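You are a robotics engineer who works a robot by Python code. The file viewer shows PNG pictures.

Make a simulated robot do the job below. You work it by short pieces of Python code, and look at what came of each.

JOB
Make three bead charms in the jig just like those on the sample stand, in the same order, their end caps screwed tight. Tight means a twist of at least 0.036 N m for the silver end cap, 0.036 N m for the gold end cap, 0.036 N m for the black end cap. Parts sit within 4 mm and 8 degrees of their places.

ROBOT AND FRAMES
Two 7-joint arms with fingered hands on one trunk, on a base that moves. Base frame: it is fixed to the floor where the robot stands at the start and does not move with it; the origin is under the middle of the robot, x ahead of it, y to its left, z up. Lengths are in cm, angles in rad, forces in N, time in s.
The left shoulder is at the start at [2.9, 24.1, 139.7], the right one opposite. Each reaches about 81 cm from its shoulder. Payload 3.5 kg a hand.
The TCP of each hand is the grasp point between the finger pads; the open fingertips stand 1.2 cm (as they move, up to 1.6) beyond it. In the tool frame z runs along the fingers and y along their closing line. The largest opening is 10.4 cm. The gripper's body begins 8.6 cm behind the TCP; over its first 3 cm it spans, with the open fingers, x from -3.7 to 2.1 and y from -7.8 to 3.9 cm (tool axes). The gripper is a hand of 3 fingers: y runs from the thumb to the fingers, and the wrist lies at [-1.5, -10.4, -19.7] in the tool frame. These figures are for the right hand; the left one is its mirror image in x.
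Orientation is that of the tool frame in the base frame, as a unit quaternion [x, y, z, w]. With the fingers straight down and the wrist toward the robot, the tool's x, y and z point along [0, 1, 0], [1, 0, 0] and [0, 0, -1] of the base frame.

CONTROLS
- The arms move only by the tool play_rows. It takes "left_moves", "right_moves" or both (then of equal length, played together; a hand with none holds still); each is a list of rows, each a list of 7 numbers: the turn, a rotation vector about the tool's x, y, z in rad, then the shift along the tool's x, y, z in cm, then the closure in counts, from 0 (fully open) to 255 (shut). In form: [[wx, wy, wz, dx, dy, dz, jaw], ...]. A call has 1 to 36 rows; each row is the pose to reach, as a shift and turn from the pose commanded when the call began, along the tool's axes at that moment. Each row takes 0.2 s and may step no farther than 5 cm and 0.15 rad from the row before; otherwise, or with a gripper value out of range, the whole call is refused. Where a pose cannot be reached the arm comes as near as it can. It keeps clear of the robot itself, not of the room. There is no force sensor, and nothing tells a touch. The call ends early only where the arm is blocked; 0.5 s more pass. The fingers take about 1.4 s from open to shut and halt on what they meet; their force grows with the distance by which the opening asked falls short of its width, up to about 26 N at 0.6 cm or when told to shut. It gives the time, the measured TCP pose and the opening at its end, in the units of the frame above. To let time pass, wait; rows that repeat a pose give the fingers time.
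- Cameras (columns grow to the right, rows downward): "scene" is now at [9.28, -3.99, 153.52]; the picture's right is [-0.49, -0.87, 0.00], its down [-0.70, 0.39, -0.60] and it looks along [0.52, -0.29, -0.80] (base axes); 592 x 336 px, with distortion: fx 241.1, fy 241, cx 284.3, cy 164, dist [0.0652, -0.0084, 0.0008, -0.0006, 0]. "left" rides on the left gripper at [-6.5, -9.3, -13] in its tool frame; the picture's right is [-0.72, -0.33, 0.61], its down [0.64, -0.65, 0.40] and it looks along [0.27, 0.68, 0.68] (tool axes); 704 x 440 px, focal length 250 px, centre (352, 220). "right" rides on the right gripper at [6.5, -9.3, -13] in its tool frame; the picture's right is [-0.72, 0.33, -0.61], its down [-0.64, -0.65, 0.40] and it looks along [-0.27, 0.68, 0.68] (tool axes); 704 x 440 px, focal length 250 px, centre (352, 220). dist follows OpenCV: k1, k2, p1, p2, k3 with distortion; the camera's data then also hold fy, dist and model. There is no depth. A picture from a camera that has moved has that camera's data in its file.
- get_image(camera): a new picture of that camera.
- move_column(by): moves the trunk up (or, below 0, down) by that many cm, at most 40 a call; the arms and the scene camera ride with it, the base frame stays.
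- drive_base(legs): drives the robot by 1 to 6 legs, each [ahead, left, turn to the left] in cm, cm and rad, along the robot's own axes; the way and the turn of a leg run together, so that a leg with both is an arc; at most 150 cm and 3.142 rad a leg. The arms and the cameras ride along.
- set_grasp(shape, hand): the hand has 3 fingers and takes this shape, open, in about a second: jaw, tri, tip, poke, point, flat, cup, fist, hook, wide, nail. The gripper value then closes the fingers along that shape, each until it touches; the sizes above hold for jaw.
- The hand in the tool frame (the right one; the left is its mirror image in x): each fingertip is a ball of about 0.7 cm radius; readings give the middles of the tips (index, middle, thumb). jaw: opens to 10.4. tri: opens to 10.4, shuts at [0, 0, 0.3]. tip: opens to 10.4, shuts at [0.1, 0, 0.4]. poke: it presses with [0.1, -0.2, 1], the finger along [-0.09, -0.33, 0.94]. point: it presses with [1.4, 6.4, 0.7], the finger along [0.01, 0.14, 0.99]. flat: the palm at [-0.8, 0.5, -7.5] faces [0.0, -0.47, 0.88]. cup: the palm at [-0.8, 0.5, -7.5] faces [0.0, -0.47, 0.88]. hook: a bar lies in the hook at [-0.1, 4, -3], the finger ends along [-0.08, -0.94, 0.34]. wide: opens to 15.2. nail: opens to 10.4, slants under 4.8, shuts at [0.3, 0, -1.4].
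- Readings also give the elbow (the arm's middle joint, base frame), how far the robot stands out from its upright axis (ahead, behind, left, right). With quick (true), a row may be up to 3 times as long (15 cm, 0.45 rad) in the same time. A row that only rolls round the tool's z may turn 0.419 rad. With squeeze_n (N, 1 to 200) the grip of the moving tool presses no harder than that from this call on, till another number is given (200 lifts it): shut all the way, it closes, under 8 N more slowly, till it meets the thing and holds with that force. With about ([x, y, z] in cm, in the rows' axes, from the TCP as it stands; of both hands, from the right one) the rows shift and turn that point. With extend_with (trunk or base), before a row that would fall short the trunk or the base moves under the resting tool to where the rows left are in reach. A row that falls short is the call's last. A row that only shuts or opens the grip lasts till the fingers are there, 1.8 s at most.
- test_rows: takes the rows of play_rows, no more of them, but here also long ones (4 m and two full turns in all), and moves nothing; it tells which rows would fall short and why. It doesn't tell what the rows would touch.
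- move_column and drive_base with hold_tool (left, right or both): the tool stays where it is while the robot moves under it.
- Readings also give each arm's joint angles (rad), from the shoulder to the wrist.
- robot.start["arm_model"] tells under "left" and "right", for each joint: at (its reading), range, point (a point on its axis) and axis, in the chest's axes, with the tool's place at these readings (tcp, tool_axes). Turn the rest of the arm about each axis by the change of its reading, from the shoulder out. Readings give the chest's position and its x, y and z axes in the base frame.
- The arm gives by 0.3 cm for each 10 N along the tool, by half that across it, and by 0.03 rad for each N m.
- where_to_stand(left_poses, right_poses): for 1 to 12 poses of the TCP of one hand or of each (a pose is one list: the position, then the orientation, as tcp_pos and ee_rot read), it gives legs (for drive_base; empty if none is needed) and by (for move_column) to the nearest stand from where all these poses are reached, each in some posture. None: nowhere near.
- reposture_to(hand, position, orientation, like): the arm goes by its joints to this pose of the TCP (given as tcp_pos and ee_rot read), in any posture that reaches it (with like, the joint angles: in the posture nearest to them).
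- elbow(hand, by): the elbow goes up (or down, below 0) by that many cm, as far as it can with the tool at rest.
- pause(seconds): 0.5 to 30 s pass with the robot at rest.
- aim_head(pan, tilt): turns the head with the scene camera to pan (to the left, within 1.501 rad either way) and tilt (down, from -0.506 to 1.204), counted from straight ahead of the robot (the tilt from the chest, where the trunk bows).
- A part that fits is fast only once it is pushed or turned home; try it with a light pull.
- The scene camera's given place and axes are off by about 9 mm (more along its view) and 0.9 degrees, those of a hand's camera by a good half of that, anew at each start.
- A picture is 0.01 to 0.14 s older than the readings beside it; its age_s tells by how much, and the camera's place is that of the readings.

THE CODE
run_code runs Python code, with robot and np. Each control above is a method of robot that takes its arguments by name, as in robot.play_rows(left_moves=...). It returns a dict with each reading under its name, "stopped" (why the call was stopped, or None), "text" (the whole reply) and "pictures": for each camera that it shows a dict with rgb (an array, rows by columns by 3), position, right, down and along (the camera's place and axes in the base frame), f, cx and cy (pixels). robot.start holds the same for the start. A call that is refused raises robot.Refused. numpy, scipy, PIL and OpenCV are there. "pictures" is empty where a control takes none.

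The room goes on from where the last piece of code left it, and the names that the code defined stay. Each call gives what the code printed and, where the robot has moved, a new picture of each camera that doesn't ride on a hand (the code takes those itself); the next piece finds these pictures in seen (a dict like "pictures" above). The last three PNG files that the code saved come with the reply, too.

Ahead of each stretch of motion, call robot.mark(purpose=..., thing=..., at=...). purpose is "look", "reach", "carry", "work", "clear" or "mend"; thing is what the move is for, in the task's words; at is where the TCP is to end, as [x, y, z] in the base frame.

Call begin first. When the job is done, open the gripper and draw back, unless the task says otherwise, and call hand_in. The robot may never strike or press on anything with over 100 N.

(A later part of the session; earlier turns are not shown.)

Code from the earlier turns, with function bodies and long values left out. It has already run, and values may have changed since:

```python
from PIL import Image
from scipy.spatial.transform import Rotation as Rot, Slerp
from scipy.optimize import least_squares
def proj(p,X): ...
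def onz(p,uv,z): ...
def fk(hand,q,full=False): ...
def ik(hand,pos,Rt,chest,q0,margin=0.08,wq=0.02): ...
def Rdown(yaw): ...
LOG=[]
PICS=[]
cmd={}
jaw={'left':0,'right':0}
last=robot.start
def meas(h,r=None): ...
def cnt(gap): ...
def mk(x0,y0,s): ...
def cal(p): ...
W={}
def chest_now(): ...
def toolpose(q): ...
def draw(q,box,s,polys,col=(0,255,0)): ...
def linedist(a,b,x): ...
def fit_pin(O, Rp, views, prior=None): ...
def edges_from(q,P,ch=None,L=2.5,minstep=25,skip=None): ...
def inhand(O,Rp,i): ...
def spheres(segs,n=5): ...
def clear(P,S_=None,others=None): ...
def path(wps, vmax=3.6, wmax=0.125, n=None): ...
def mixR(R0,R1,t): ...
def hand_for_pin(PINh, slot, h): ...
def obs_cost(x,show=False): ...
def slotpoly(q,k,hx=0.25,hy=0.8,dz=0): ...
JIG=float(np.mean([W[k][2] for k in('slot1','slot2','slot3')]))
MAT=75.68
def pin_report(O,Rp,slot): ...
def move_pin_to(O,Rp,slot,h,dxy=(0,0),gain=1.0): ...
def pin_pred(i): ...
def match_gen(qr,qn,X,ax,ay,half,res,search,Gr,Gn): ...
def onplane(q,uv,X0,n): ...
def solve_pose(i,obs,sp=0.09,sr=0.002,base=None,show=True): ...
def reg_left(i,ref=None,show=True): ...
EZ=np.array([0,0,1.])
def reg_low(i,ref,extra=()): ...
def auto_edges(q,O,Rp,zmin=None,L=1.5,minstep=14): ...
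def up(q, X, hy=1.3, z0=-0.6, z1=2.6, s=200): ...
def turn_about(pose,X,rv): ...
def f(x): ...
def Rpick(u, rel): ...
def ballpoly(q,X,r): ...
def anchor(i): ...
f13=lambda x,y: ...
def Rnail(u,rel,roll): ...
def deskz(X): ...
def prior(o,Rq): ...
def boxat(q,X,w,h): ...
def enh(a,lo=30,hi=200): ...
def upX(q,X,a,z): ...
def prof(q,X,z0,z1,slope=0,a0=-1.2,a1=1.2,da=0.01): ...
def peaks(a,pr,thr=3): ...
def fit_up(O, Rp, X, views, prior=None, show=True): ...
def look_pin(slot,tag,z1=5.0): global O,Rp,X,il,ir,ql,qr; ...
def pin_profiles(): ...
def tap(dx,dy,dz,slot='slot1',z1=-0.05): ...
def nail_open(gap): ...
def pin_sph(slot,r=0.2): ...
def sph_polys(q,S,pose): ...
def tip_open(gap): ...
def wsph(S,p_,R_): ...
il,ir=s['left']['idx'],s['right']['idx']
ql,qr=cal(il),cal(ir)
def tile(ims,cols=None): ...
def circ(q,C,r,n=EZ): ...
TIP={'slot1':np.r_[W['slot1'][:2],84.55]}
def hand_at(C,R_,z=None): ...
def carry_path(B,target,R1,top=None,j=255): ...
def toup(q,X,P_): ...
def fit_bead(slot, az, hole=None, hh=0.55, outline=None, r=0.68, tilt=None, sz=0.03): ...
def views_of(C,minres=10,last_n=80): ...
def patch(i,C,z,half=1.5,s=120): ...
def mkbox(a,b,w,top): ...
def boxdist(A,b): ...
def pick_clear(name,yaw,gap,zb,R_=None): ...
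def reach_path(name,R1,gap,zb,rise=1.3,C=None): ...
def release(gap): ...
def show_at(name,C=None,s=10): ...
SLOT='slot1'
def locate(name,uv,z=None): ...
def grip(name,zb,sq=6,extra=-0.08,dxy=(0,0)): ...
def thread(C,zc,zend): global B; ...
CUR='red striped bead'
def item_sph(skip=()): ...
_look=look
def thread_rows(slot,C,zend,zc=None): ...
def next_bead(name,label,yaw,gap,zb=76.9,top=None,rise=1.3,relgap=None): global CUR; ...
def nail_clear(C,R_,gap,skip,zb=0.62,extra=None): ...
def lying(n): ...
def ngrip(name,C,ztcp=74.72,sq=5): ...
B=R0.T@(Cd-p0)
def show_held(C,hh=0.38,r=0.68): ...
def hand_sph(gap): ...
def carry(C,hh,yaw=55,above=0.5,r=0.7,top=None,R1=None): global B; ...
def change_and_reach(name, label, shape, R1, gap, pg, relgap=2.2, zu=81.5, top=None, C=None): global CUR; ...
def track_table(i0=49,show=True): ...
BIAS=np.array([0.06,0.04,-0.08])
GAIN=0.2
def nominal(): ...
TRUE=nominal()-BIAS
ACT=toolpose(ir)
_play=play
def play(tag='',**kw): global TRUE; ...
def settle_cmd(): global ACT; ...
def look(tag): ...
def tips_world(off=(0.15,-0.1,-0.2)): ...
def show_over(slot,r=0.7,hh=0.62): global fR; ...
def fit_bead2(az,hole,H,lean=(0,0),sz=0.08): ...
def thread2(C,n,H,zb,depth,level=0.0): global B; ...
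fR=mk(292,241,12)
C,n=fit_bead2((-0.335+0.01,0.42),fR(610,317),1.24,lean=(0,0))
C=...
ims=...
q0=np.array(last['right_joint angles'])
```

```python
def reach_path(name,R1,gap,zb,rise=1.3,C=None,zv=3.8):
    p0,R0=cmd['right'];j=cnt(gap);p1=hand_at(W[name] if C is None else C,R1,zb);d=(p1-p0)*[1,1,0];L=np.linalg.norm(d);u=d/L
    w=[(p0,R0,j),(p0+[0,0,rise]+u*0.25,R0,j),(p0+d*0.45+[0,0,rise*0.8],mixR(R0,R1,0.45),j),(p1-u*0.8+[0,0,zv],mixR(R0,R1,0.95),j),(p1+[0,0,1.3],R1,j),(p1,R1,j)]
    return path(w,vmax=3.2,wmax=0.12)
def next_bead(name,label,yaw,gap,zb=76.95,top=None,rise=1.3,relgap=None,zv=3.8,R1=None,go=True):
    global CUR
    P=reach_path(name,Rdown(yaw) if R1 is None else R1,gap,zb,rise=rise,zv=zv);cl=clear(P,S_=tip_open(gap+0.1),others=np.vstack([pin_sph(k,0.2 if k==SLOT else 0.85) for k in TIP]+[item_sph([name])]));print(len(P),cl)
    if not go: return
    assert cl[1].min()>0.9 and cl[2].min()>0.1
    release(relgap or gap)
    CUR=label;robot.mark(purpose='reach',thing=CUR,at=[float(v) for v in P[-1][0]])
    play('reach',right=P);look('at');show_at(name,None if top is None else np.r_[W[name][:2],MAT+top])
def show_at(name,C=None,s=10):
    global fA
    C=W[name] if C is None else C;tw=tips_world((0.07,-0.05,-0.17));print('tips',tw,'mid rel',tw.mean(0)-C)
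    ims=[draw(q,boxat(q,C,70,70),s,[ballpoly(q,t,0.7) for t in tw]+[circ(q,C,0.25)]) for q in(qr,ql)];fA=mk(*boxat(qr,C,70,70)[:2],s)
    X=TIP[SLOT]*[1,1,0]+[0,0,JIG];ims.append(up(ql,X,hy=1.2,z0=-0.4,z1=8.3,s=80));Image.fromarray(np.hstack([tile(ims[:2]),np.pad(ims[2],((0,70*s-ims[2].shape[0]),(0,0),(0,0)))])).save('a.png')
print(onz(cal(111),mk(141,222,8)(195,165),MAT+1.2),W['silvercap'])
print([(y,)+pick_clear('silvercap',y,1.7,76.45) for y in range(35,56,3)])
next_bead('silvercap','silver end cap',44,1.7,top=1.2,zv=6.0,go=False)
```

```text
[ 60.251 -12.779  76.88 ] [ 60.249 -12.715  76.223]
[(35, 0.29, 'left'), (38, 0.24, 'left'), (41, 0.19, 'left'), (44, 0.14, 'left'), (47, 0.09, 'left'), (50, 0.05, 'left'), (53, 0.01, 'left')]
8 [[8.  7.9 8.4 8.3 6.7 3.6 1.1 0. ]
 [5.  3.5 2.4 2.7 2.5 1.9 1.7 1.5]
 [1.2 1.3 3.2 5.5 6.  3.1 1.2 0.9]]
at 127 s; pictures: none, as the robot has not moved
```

```python
W['silvercap'][:2]=[60.25,-12.76]
next_bead('silvercap','silver end cap',43,1.7,top=1.2,zv=6.0,relgap=1.8)
```

```text
8 [[8.  7.9 8.4 8.3 6.7 3.6 1.1 0. ]
 [5.  3.5 2.4 2.7 2.5 1.9 1.7 1.4]
 [1.2 1.3 3.1 5.5 6.  3.  1.2 0.8]]
release right t 128.7 pos [ 49.34 -21.63  85.11] err [ 0.099 -0.196 -0.015] roterr [ 0.003  0.001 -0.002] gap 1.49 q [0.869, 0.735, -0.775, 2.171, 1.012, -1.332, 0.112]
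reach right t 130.7 pos [ 60.39 -12.98  77.37] err [ 0.043 -0.174  0.22 ] roterr [-0.003 -0.001  0.002] gap 1.47 q [0.967, 0.325, -0.937, 1.571, 0.696, -1.162, 0.155]
reg 118 left 16 med 0.11 max 0.66 [-0.006 -0.04   0.031] [-1.824 -1.263 -0.317]
reg 119 right 29 med err 0.22 max 0.66 [-0.103 -0.063 -0.087] [-0.342  0.183  0.329]
pics 118 119 cam-based err [ 0.006 -0.109  0.11 ] rot [-0.286 -0.209  0.135] tips [[0.06, 1.61, 0.36], [-0.93, -0.4, -4.69], [0.03, -1.63, 0.31]]
actual - nominal [ 0.022 -0.122  0.08 ]
tips [[ 61.404 -11.755  77.068]
 [ 59.06  -13.992  77.121]] mid rel [-0.018 -0.113  0.215]
at 131 s; pictures: scene, a.png
```

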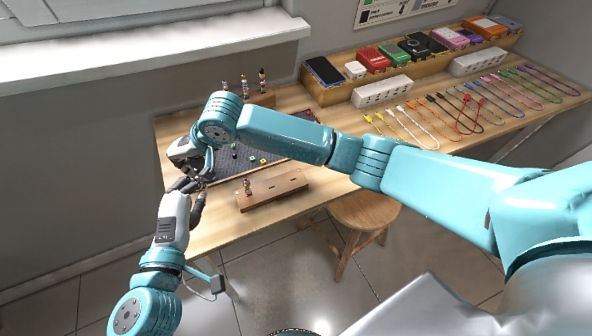

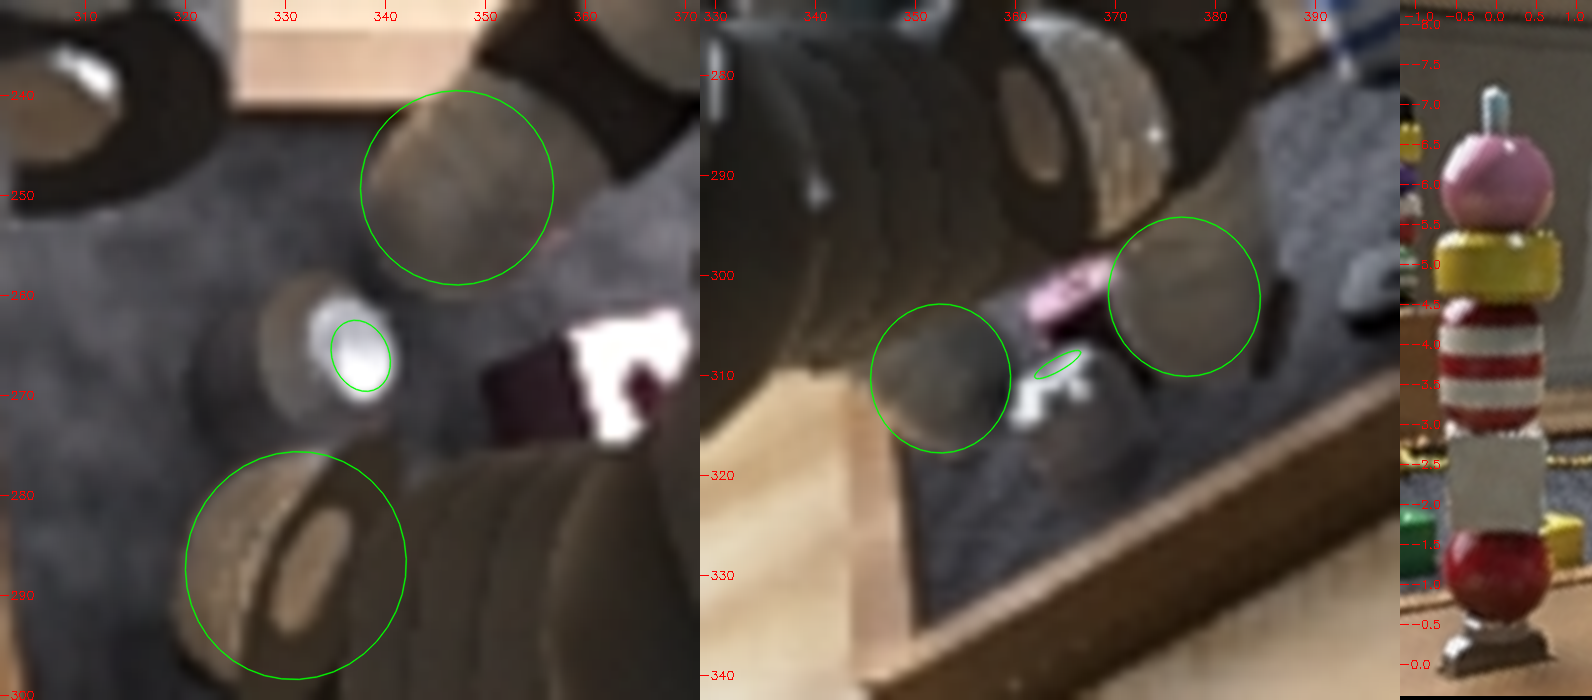

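```python
locate('silvercap',fA(353,348),MAT+1.2);grip('silvercap',76.47,extra=0)
```

```text
silvercap moved [-0.048  0.063]
move [-0.037  0.076 -0.526]
grip right t 132.2 pos [ 60.37 -12.77  76.72] err [ 0.071 -0.029  0.049] roterr [ 0.003 -0.002 -0.   ] gap 0.38 q [0.96, 0.325, -0.941, 1.566, 0.688, -1.148, 0.155]
reg 120 left 17 med 0.09 max 1.01 [-0.005 -0.029  0.03 ] [-1.91  -1.174 -0.624]
reg 121 right 21 med err 0.18 max 0.55 [-0.055 -0.087 -0.012] [-0.135  0.417  0.81 ]
pics 120 121 cam-based err [ 0.008 -0.041  0.198] rot [ 0.228 -0.121  0.014] tips [[0.09, 1.09, 0.53], [-0.89, -0.47, -4.85], [-0.06, -1.13, 0.21]]
actual - nominal [ 0.013 -0.066  0.214]
tips [[ 60.959 -11.955  76.512]
 [ 59.44  -13.583  76.825]] mid rel [-0.003 -0.072  0.445]
at 132 s; pictures: scene, a.png
```

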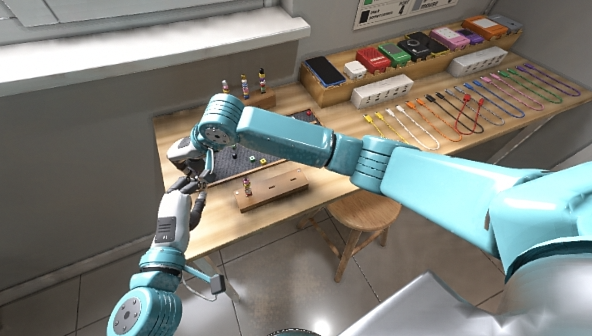

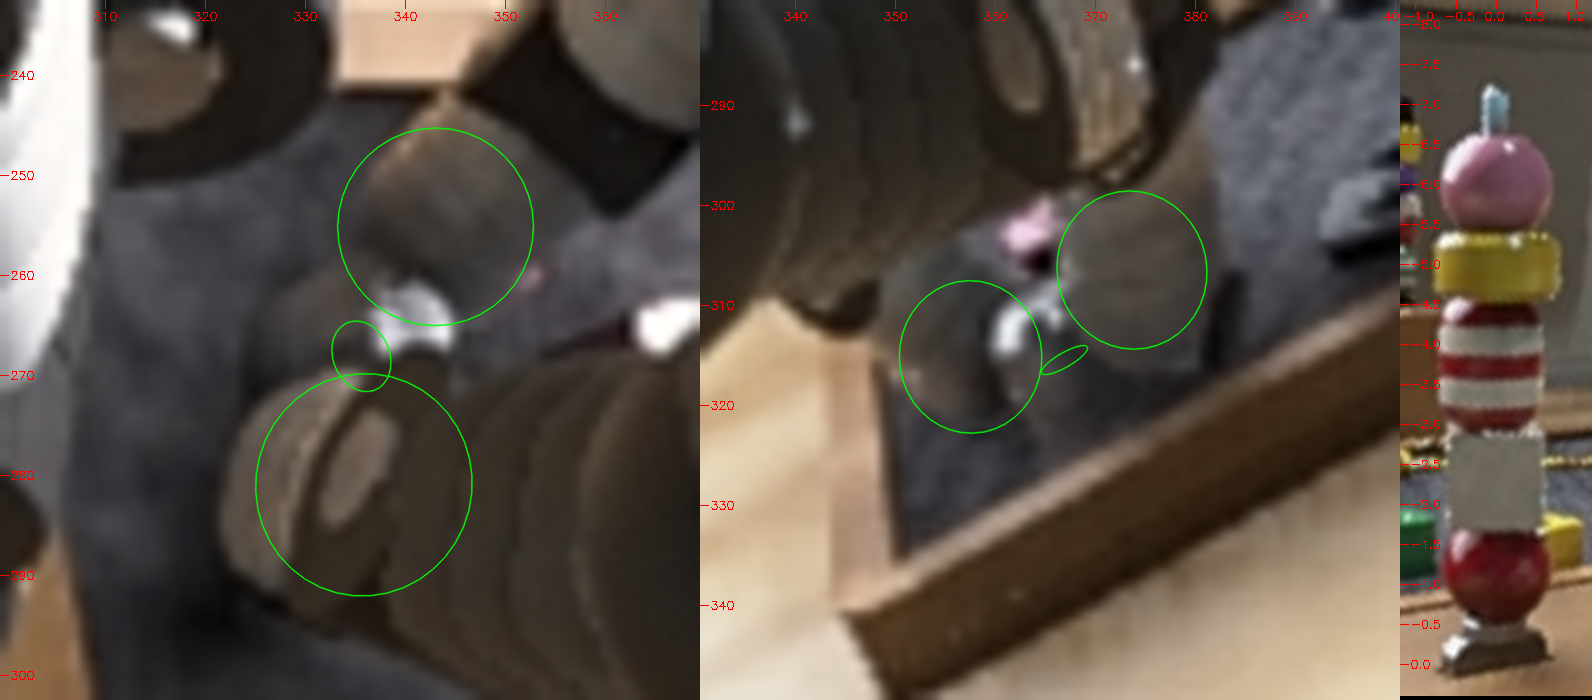

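```python
def lift_check(C,hh,r,zs=(0.6,1.4,2.1)):
    global B
    p0,R0=cmd['right'];B=ACT[1].T@(C-ACT[0]);print(B)
    P=[(p0+[0,0,z],R0,255) for z in zs]
    robot.mark(purpose='carry',thing=CUR,at=[float(v) for v in P[-1][0]]);play('lift',right=P);look('lift')
    show_held(ACT[0]+ACT[1]@B,hh,r)
lift_check(np.r_[W['silvercap'][:2],MAT+0.6],0.6,0.35)
```

```text
[ 0.137 -0.02   0.588]
lift right t 133.2 pos [ 60.38 -12.81  78.73] err [ 0.083 -0.08  -0.067] roterr [-0.003  0.001 -0.001] gap 0.37 q [0.986, 0.325, -0.929, 1.6, 0.705, -1.203, 0.171]
reg 122 left 17 med 0.11 max 0.85 [-0.015 -0.033  0.033] [-1.421 -1.078 -0.609]
reg 123 right 40 med err 0.15 max 1.41 [-0.006  0.041  0.027] [-0.77   0.773  1.801]
pics 122 123 cam-based err [ 0.071 -0.044 -0.032] rot [-0.197  0.204  0.025] tips [[0.13, 0.97, 0.34], [-0.9, -0.3, -5.48], [0.05, -1.14, 0.38]]
actual - nominal [ 0.073 -0.057  0.011]
(304, 235, 368, 299)
at 133 s; pictures: scene, a.png
```

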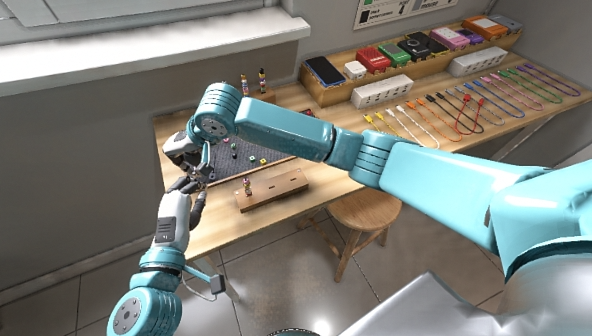

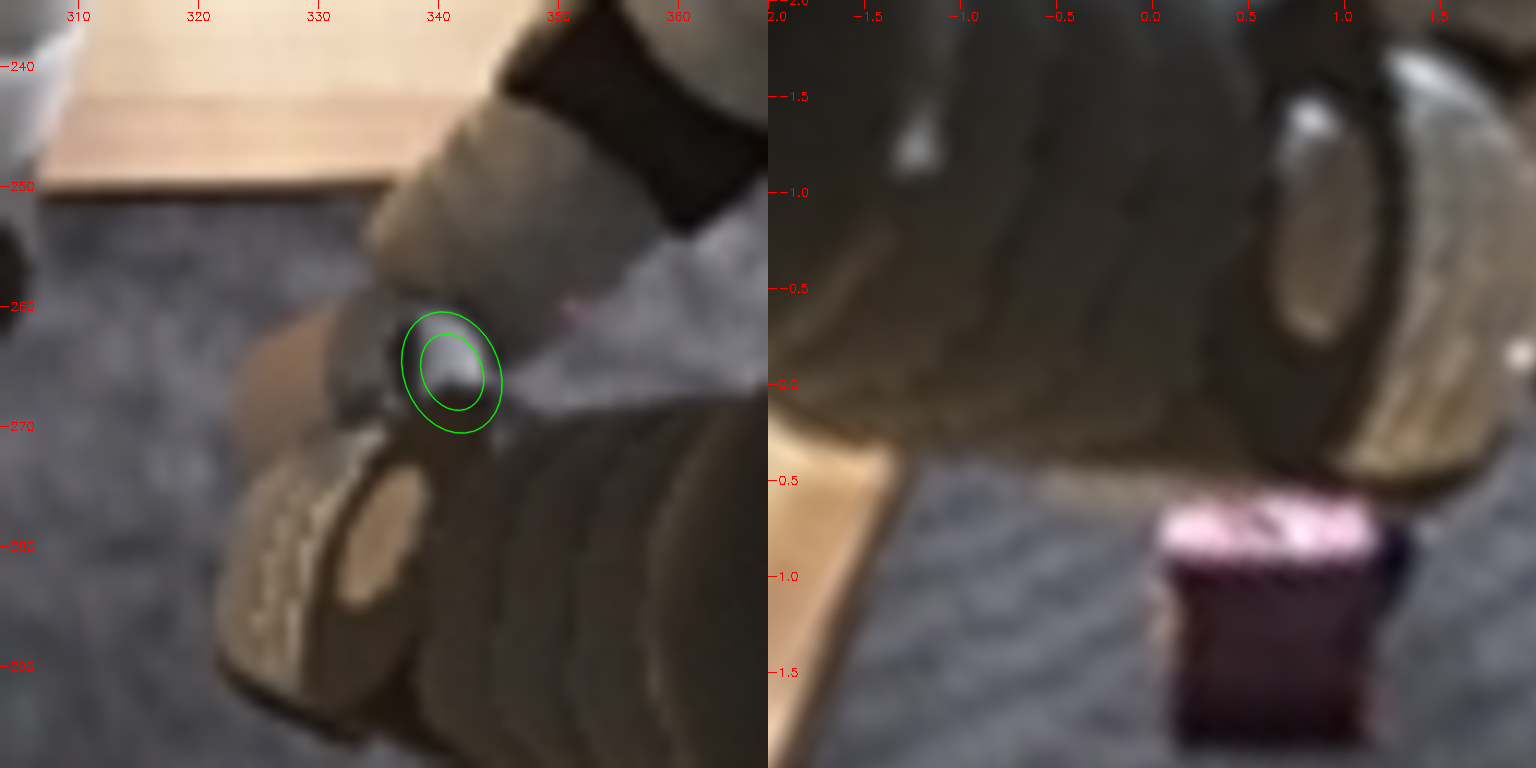

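```python
def carry(hh,yaw=55,above=0.5,r=0.7,top=None,R1=None,Bh=None,go=True):
    global B
    if Bh is not None: B=np.array(Bh,float)
    P=carry_path(B,TIP[SLOT]+[0,0,hh+above],Rdown(yaw) if R1 is None else R1,top=top)
    oth=np.vstack([pin_sph(k,0.2 if k==SLOT else 0.85) for k in TIP]+[[np.r_[TIP[k][:2],85.0,0.7]] for k in TIP if k!=SLOT]);cl=clear(P,S_=np.vstack([hand_sph(1.3),np.r_[B,0.75]]),others=oth);print(len(P),cl)
    if not go: return
    assert cl[1].min()>1.0 and cl[2].min()>-0.05
    robot.mark(purpose='carry',thing=CUR,at=[float(v) for v in P[-1][0]])
    play('carry',right=P);look('over');show_over(SLOT,r,hh)
carry(0.6,yaw=85,above=0.55,Bh=(0.14,-0.1,0.55))
```

```text
9 [[2.6 4.9 6.6 7.7 9.4 8.8 8.3 7.9 7.6]
 [1.9 2.2 2.4 2.  1.8 2.3 3.6 4.6 5.1]
 [7.5 7.6 6.6 5.  4.  3.4 2.2 0.9 0.3]]
carry right t 135.5 pos [ 49.26 -21.49  86.09] err [-0.086 -0.071 -0.16 ] roterr [-0.    -0.002  0.001] gap 0.46 q [0.997, 0.698, -0.798, 1.963, 1.414, -1.384, -0.508]
reg 124 left 24 med 0.09 max 0.54 [-0.003 -0.035  0.029] [-1.806 -1.1   -0.705]
reg 125 right 73 med err 0.18 max 3.57 [-0.168  0.086  0.065] [ 3.254 -0.599 -0.63 ]
pics 124 125 cam-based err [-0.067  0.098 -0.079] rot [ 0.009 -0.122  0.064] tips [[0.11, 1.07, 0.6], [-0.9, -0.3, -5.48], [0.15, -1.16, 0.3]]
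actual - nominal [-0.053  0.086 -0.077]
bead rel tip [-0.066  0.098  1.071]
(298, 241, 362, 305)
at 135 s; pictures: scene, a.png
```

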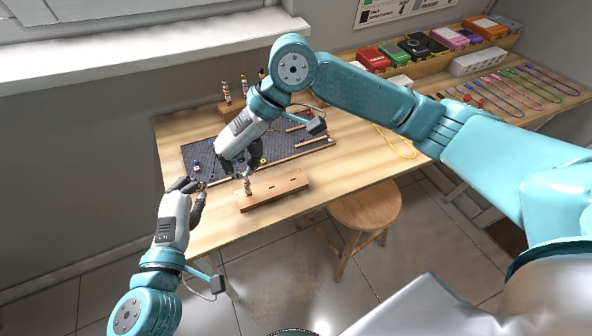

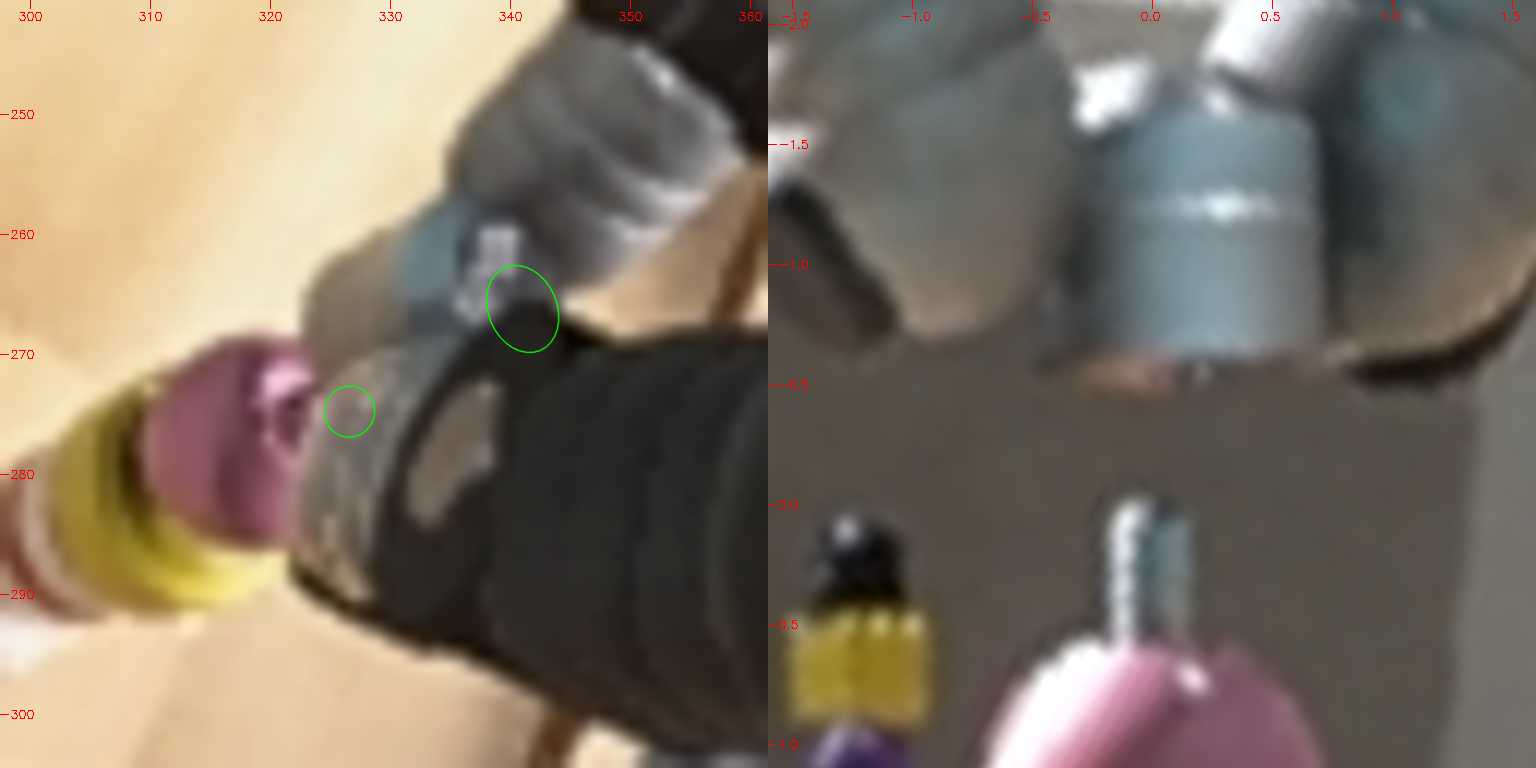

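```python
C,n=fit_bead2((0.125+0.01,0.545),fR(500,284),1.26)
def cap_polys(q,Cb,n=EZ): return [circ(q,Cb+n*h,r,n) for h,r in((0,0.59),(0.9,0.59),(1.2,0.35))]
Cb=C-n*0.63;Image.fromarray(tile([draw(qr,(312,245,352,285),20,cap_polys(qr,Cb)+[ballpoly(qr,TIP[SLOT]-[0,0,.15],.15),circ(qr,TIP[SLOT]-[0,0,0.66],.25)]),draw(qr,(312,245,352,285),20,[])])).save('a.png')
```

```text
centre rel tip [-0.307  0.078  1.192] n [0. 0. 1.] res [-0.2  0.7 -0.3  0.2] in hand [ 0.379 -0.141  0.429]
at 135 s; pictures: a.png
```

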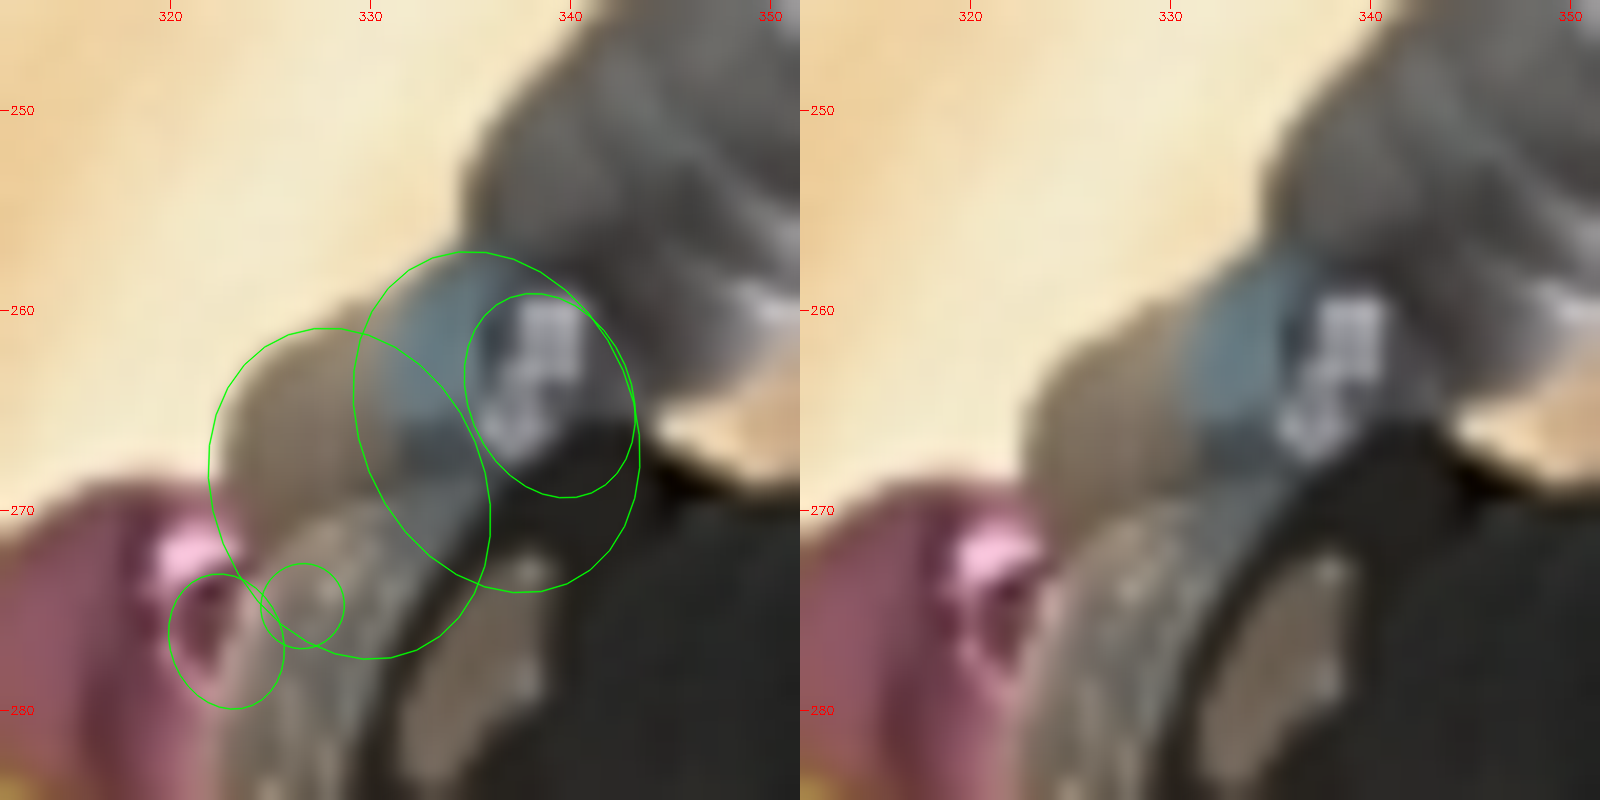

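```python
C=np.r_[TIP[SLOT][:2]+[-0.275,0.045],C[2]]
thread2(C,n,1.26,0.545,0.2);show_over(SLOT,0.6,0.57)
```

```text
correction [ 0.233  0.024 -0.   ]
thread right t 136.7 pos [ 49.61 -21.53  85.46] err [ 0.056 -0.164  0.034] roterr [-0.     0.    -0.002] gap 0.46 q [0.988, 0.695, -0.805, 1.943, 1.407, -1.374, -0.527]
reg 126 left 24 med 0.12 max 0.45 [-0.    -0.04   0.029] [-2.042 -1.206 -0.594]
reg 127 right 69 med err 0.19 max 3.48 [-0.113 -0.024 -0.075] [ 2.195  0.711 -0.577]
pics 126 127 cam-based err [ 0.06  -0.019 -0.02 ] rot [-0.066  0.069 -0.071] tips [[0.11, 1.07, 0.6], [-0.91, -0.31, -5.32], [0.15, -1.16, 0.3]]
actual - nominal [ 0.05  -0.002 -0.035]
bead rel tip [ 0.06  -0.019  0.427]
(300, 235, 364, 299)
at 137 s; pictures: scene, a.png
```

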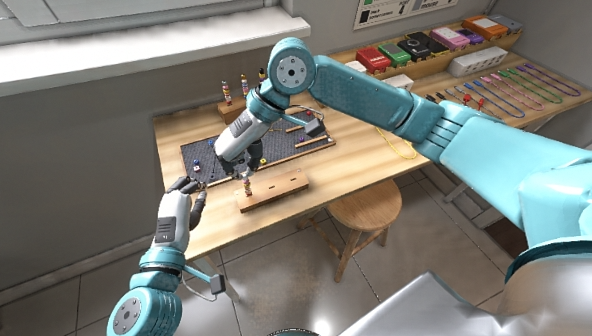

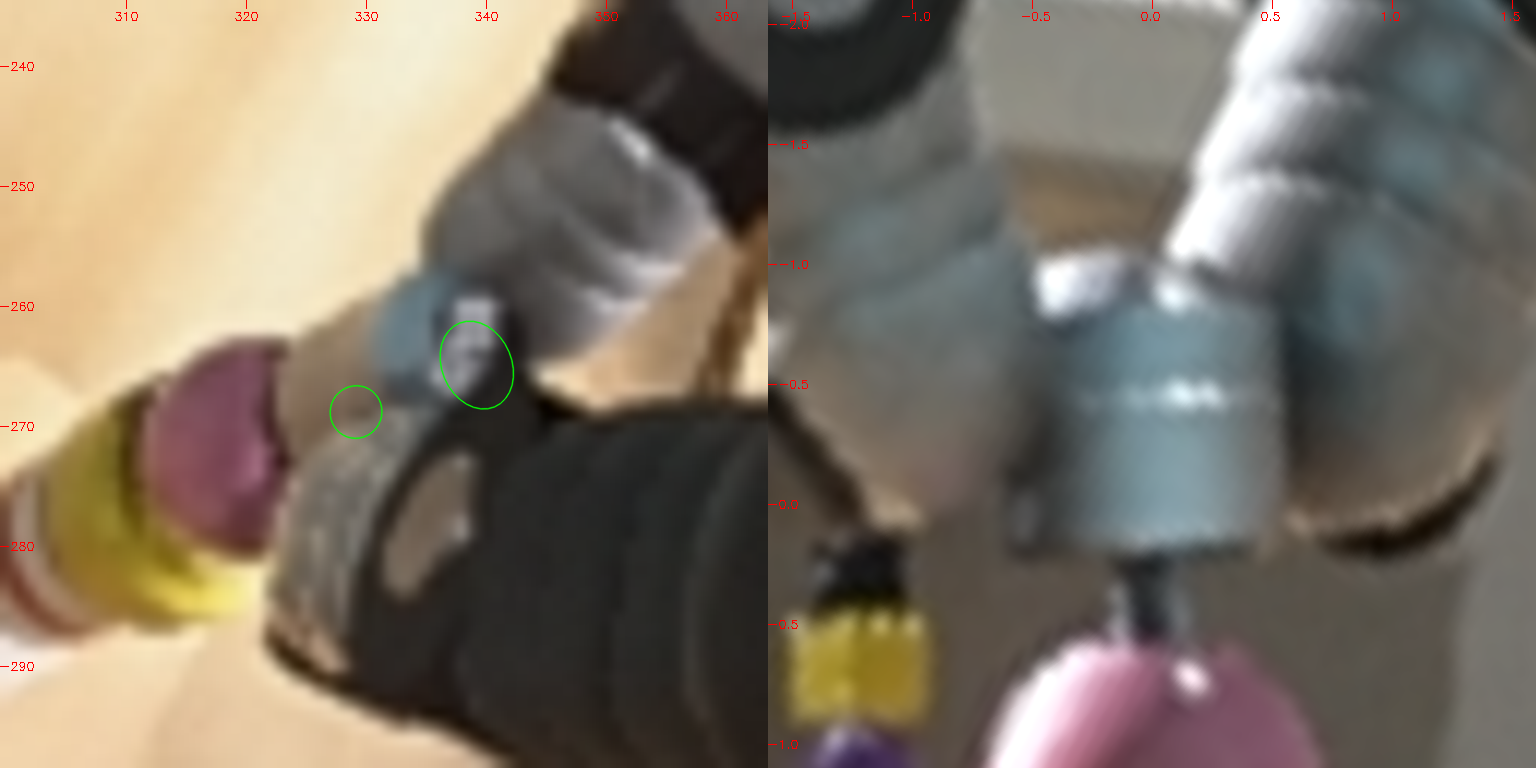

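```python
def capview(ids,hy=1.0,z0=-1.0,z1=1.3,s=240):
    return tile([up(cal(i),TIP[SLOT],hy=hy,z0=z0,z1=z1,s=s) for i in ids])
def rview(ids,box=(308,243,358,293),s=10): return tile([draw(PICS[i],box,s,[]) for i in ids])
def show_cap(ls):
    a=capview(ls);b=rview([i+1 for i in ls]);w=max(a.shape[1],b.shape[1]);Image.fromarray(np.vstack([np.pad(v,((0,0),(0,w-v.shape[1]),(0,0))) for v in(a,b)])).save('a.png')
p0,R0=cmd['right'];p1=p0+[-0.03,0,-0.22];ip=il
robot.mark(purpose='work',thing=CUR,at=[float(v) for v in p1]);play('seatcap',right=[((p0+p1)/2,R0,255),(p1,R0,255)]);look('seatcap');show_cap([ip,il])
```

```text
seatcap right t 137.5 pos [ 49.6  -21.46  85.26] err [ 0.056 -0.076  0.046] roterr [ 0.001 -0.001 -0.001] gap 0.39 q [0.984, 0.695, -0.806, 1.941, 1.403, -1.37, -0.531]
reg 128 left 24 med 0.1 max 0.46 [ 0.001 -0.041  0.024] [-2.033 -1.213 -0.565]
reg 129 right 69 med err 0.19 max 3.51 [-0.118  0.028 -0.069] [ 2.362  0.014 -2.223]
pics 128 129 cam-based err [ 0.066 -0.001  0.033] rot [ 0.112  0.057 -0.009] tips [[0.11, 1.07, 0.6], [-0.91, -0.39, -5.28], [0.02, -1.14, 0.34]]
actual - nominal [ 0.076 -0.002  0.026]
at 138 s; pictures: scene, a.png
```

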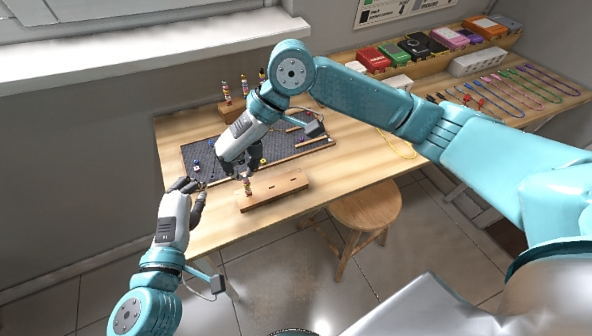

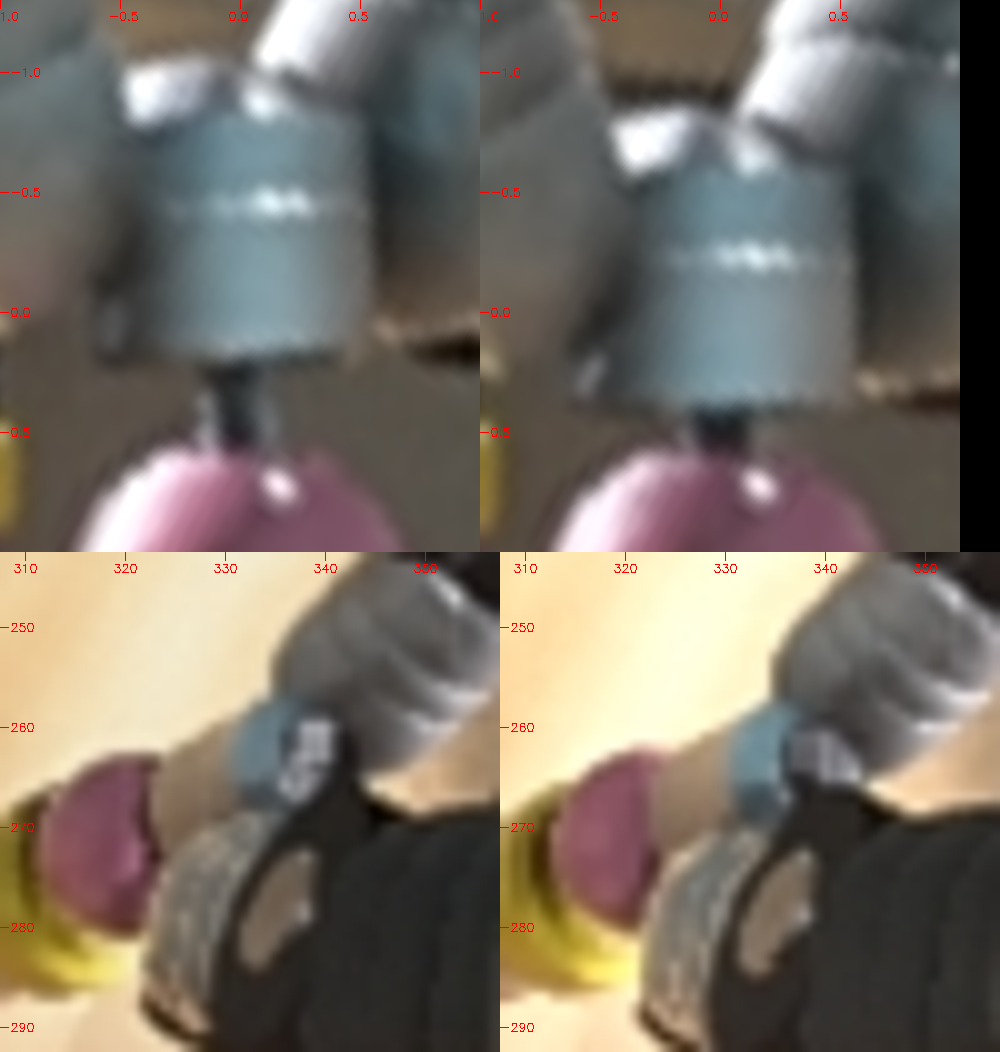

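```python
def yaw_now(): R_=cmd['right'][1];return np.degrees(np.arctan2(R_[1,1],R_[0,1]))
def twist_rows(dyaw,dz,j,axis,wmax=0.14,start=None,ease=True):
    p0,R0=cmd['right'] if start is None else start;n=int(np.ceil(abs(np.radians(dyaw))/wmax+1.0));w=np.ones(n);w[0]=0.45;w[-1]=0.55;t=np.cumsum(w)/w.sum()
    out=[]
    for t_ in t:
        p_,R_=turn_about((p0,R0),np.r_[axis[:2],p0[2]],[0,0,np.radians(dyaw)*t_]);out.append((p_+[0,0,dz*t_],R_,j))
    return out
P=twist_rows(-80,-0.1,255,TIP[SLOT]);print(len(P),yaw_now());ip=il
robot.mark(purpose='work',thing=CUR,at=[float(v) for v in P[-1][0]]);play('twist',right=P);look('twist');show_cap([ip,il])
```

```text
11 84.9842268464886
twist right t 140.1 pos [ 49.26 -22.    85.25] err [-0.119 -0.169  0.123] roterr [ 0.004 -0.    -0.009] gap 0.41 q [0.808, 0.527, -0.85, 2.328, 0.353, -1.831, 0.974]
reg 130 left 24 med 0.09 max 0.38 [-0.003 -0.035  0.03 ] [-1.994 -1.256 -0.574]
reg 131 right 72 med err 0.08 max 1.43 [ 0.028 -0.036 -0.012] [-0.334 -0.9    0.102]
pics 130 131 cam-based err [-0.043 -0.12   0.044] rot [ 0.185 -0.082 -0.334] tips [[0.11, 1.07, 0.6], [-0.91, -0.39, -5.28], [0.03, -1.17, 0.4]]
actual - nominal [-0.028 -0.121  0.049]
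at 140 s; pictures: scene, a.png
```

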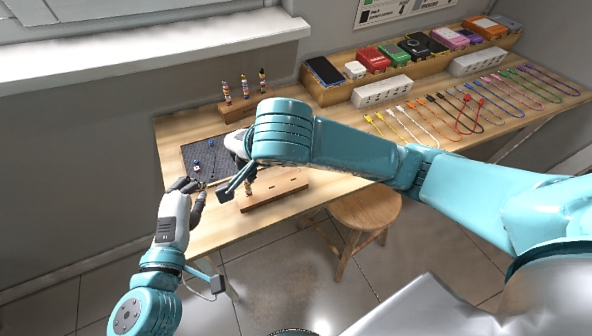

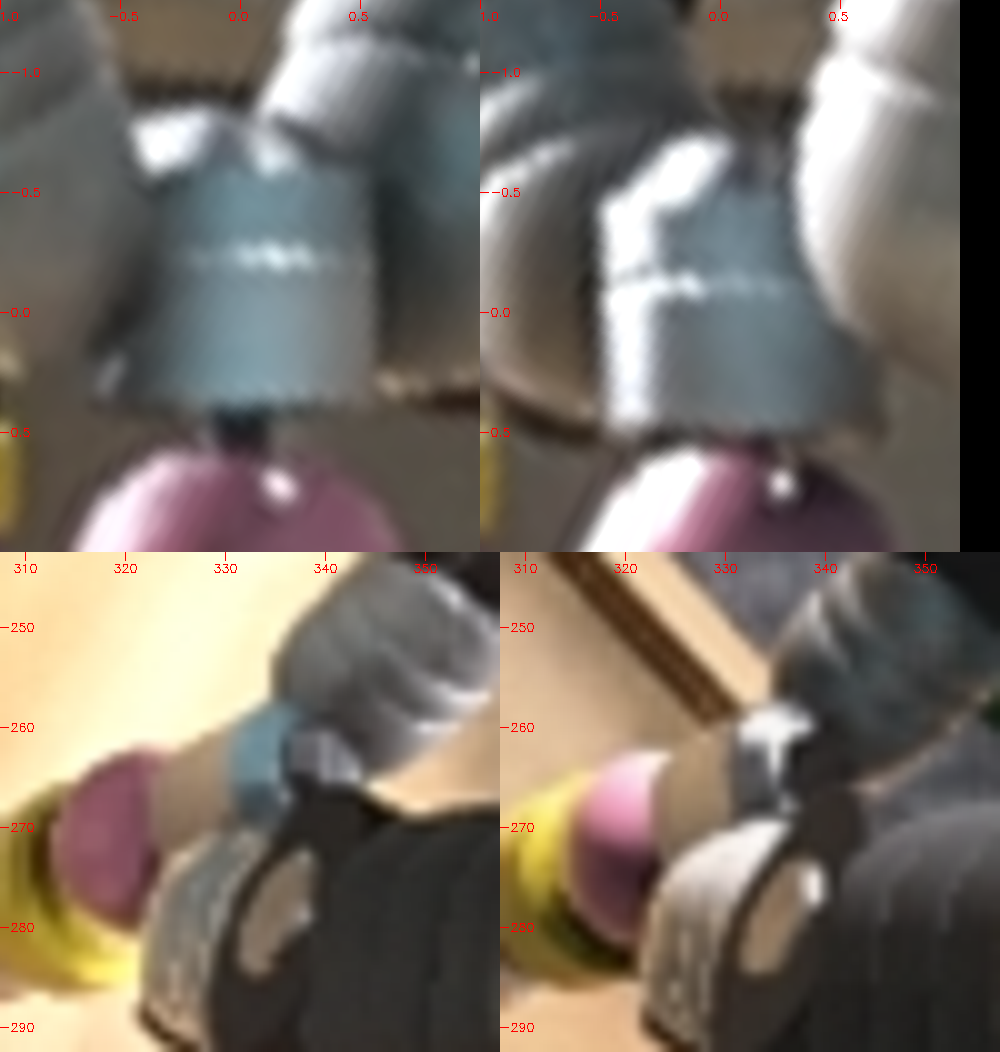

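```python
TPC=np.array([0.1,-0.07,0.4])
def rewind(yaw_to,zc,gap=2.6,w=0.25):
    # open, then roll back about the tool's z to yaw_to with the pinch on the pin's axis
    p0,R0=cmd['right'];j=cnt(gap);a=np.radians(yaw_to-yaw_now());R1=R0@Rot.from_euler('z',-a).as_matrix();p1=np.r_[TIP[SLOT][:2],zc]-R1@TPC
    robot.mark(purpose='work',thing=CUR,at=[float(v) for v in p1])
    n=int(np.ceil(abs(a)/w+1.6));ww=np.ones(n);ww[[0,-1]]=0.35;ww[[1,-2]]=0.8;t=np.cumsum(ww)/ww.sum()
    P=[(p0,R0,j),(p1,R0@Rot.from_euler('z',-a*t[0]).as_matrix(),j)]+[(p1,R0@Rot.from_euler('z',-a*t_).as_matrix(),j if k<n-4 else cnt(2.0)) for k,t_ in enumerate(t[1:])]
    play('rewind',right=P)
ip=il;rewind(148,TIP[SLOT][2]+0.02);look('rewound');show_cap([ip,il]);print(tips_world((0,0,0))-TIP[SLOT])
```

```text
rewind right t 144.3 pos [ 49.03 -21.43  84.91] err [-0.16  -0.045 -0.06 ] roterr [-0.007  0.005  0.001] gap 2.09 q [1.293, 0.456, -1.091, 1.477, 1.775, -1.813, -1.566]
reg 132 left 24 med 0.1 max 0.66 [ 0.009 -0.04   0.041] [-1.642 -1.166 -0.996]
reg 133 right 53 med err 1.06 max 3.26 [ 0.018 -0.192  0.058] [-0.789 -1.56  -0.234]
pics 132 133 cam-based err [-0.156  0.072 -0.011] rot [-0.448  0.138  0.083] tips [[0.13, 1.46, 0.3], [-0.91, -0.36, -4.86], [-0.06, -1.49, 0.14]]
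actual - nominal [-0.161  0.048 -0.001]
[[-1.471  0.852  0.107]
 [ 1.133 -0.545  0.273]]
at 144 s; pictures: scene, a.png
```

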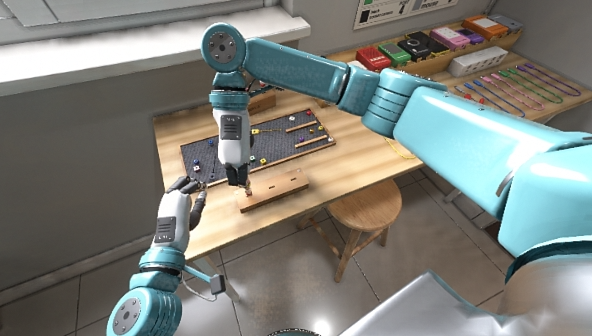

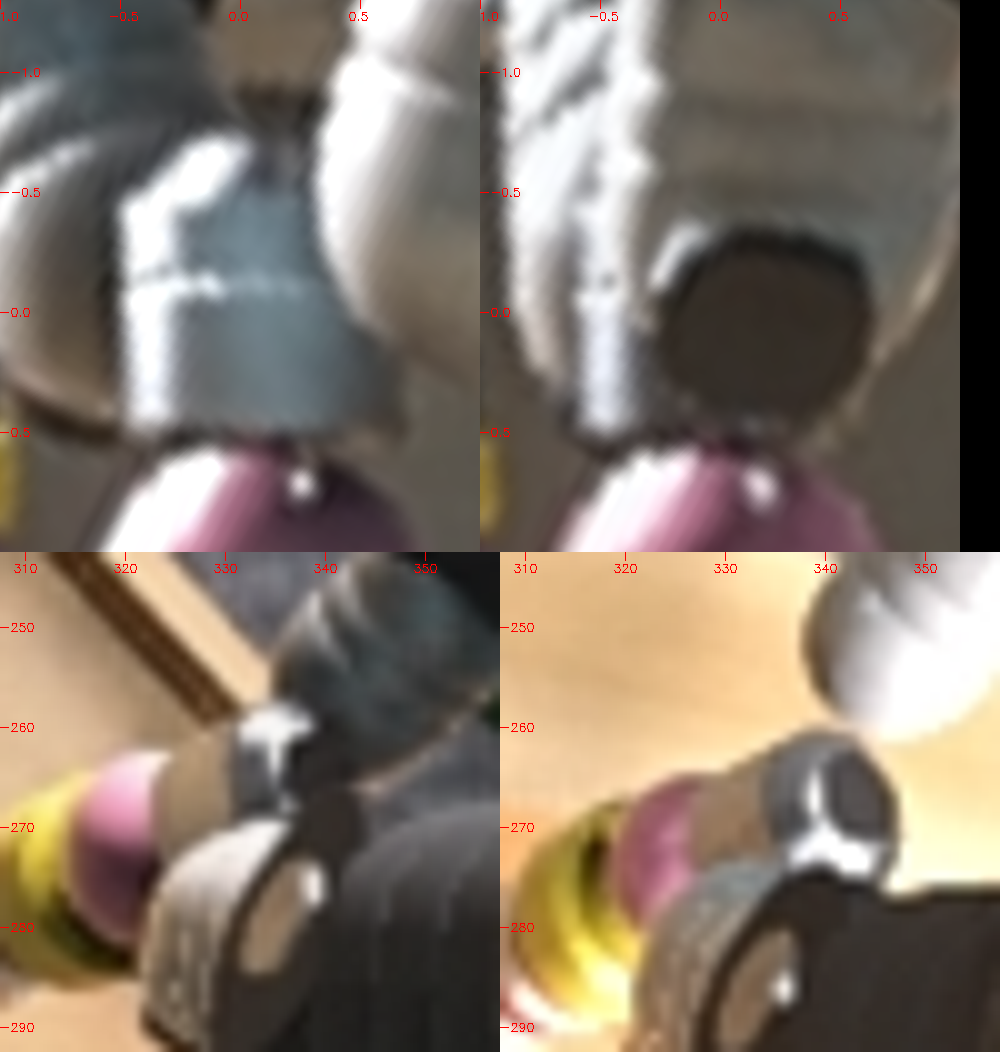

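```python
def stroke(dyaw,sq,dz=-0.08,zc=None):
    p0,R0=cmd['right'];p1=np.r_[TIP[SLOT][:2],0]-R0@TPC*[1,1,0];p1[2]=p0[2] if zc is None else zc-(R0@TPC)[2]
    P=[(p1,R0,jaw['right']),(p1,R0,255)]+twist_rows(dyaw,dz,255,TIP[SLOT],start=(p1,R0))
    robot.mark(purpose='work',thing=CUR,at=[float(v) for v in P[-1][0]]);play('twist',right=P,squeeze_n=sq)
ip=il;stroke(-140,12,zc=TIP[SLOT][2]-0.03);look('twist');show_cap([130,ip,il]);print(tips_world((0,0,0))-TIP[SLOT])
```

```text
twist right t 149.7 pos [ 49.35 -21.83  84.9 ] err [ 0.068 -0.233  0.061] roterr [0.009 0.002 0.005] gap 0.66 q [0.944, 0.637, -0.995, 2.323, 0.473, -1.71, 1.073]
reg 134 left 24 med 0.14 max 0.43 [ 0.002 -0.034  0.03 ] [-1.875 -1.199 -0.413]
reg 135 right 67 med err 0.1 max 2.77 [ 0.036 -0.068 -0.103] [-1.861 -0.523  1.551]
pics 134 135 cam-based err [ 0.078 -0.089  0.112] rot [0.529 0.064 0.125] tips [[0.23, 1.05, 0.39], [-0.89, -0.13, -5.91], [0.07, -1.03, 0.27]]
actual - nominal [ 0.045 -0.079  0.112]
[[ 1.167  0.203  0.013]
 [-0.868 -0.253  0.135]]
at 150 s; pictures: scene, a.png
```

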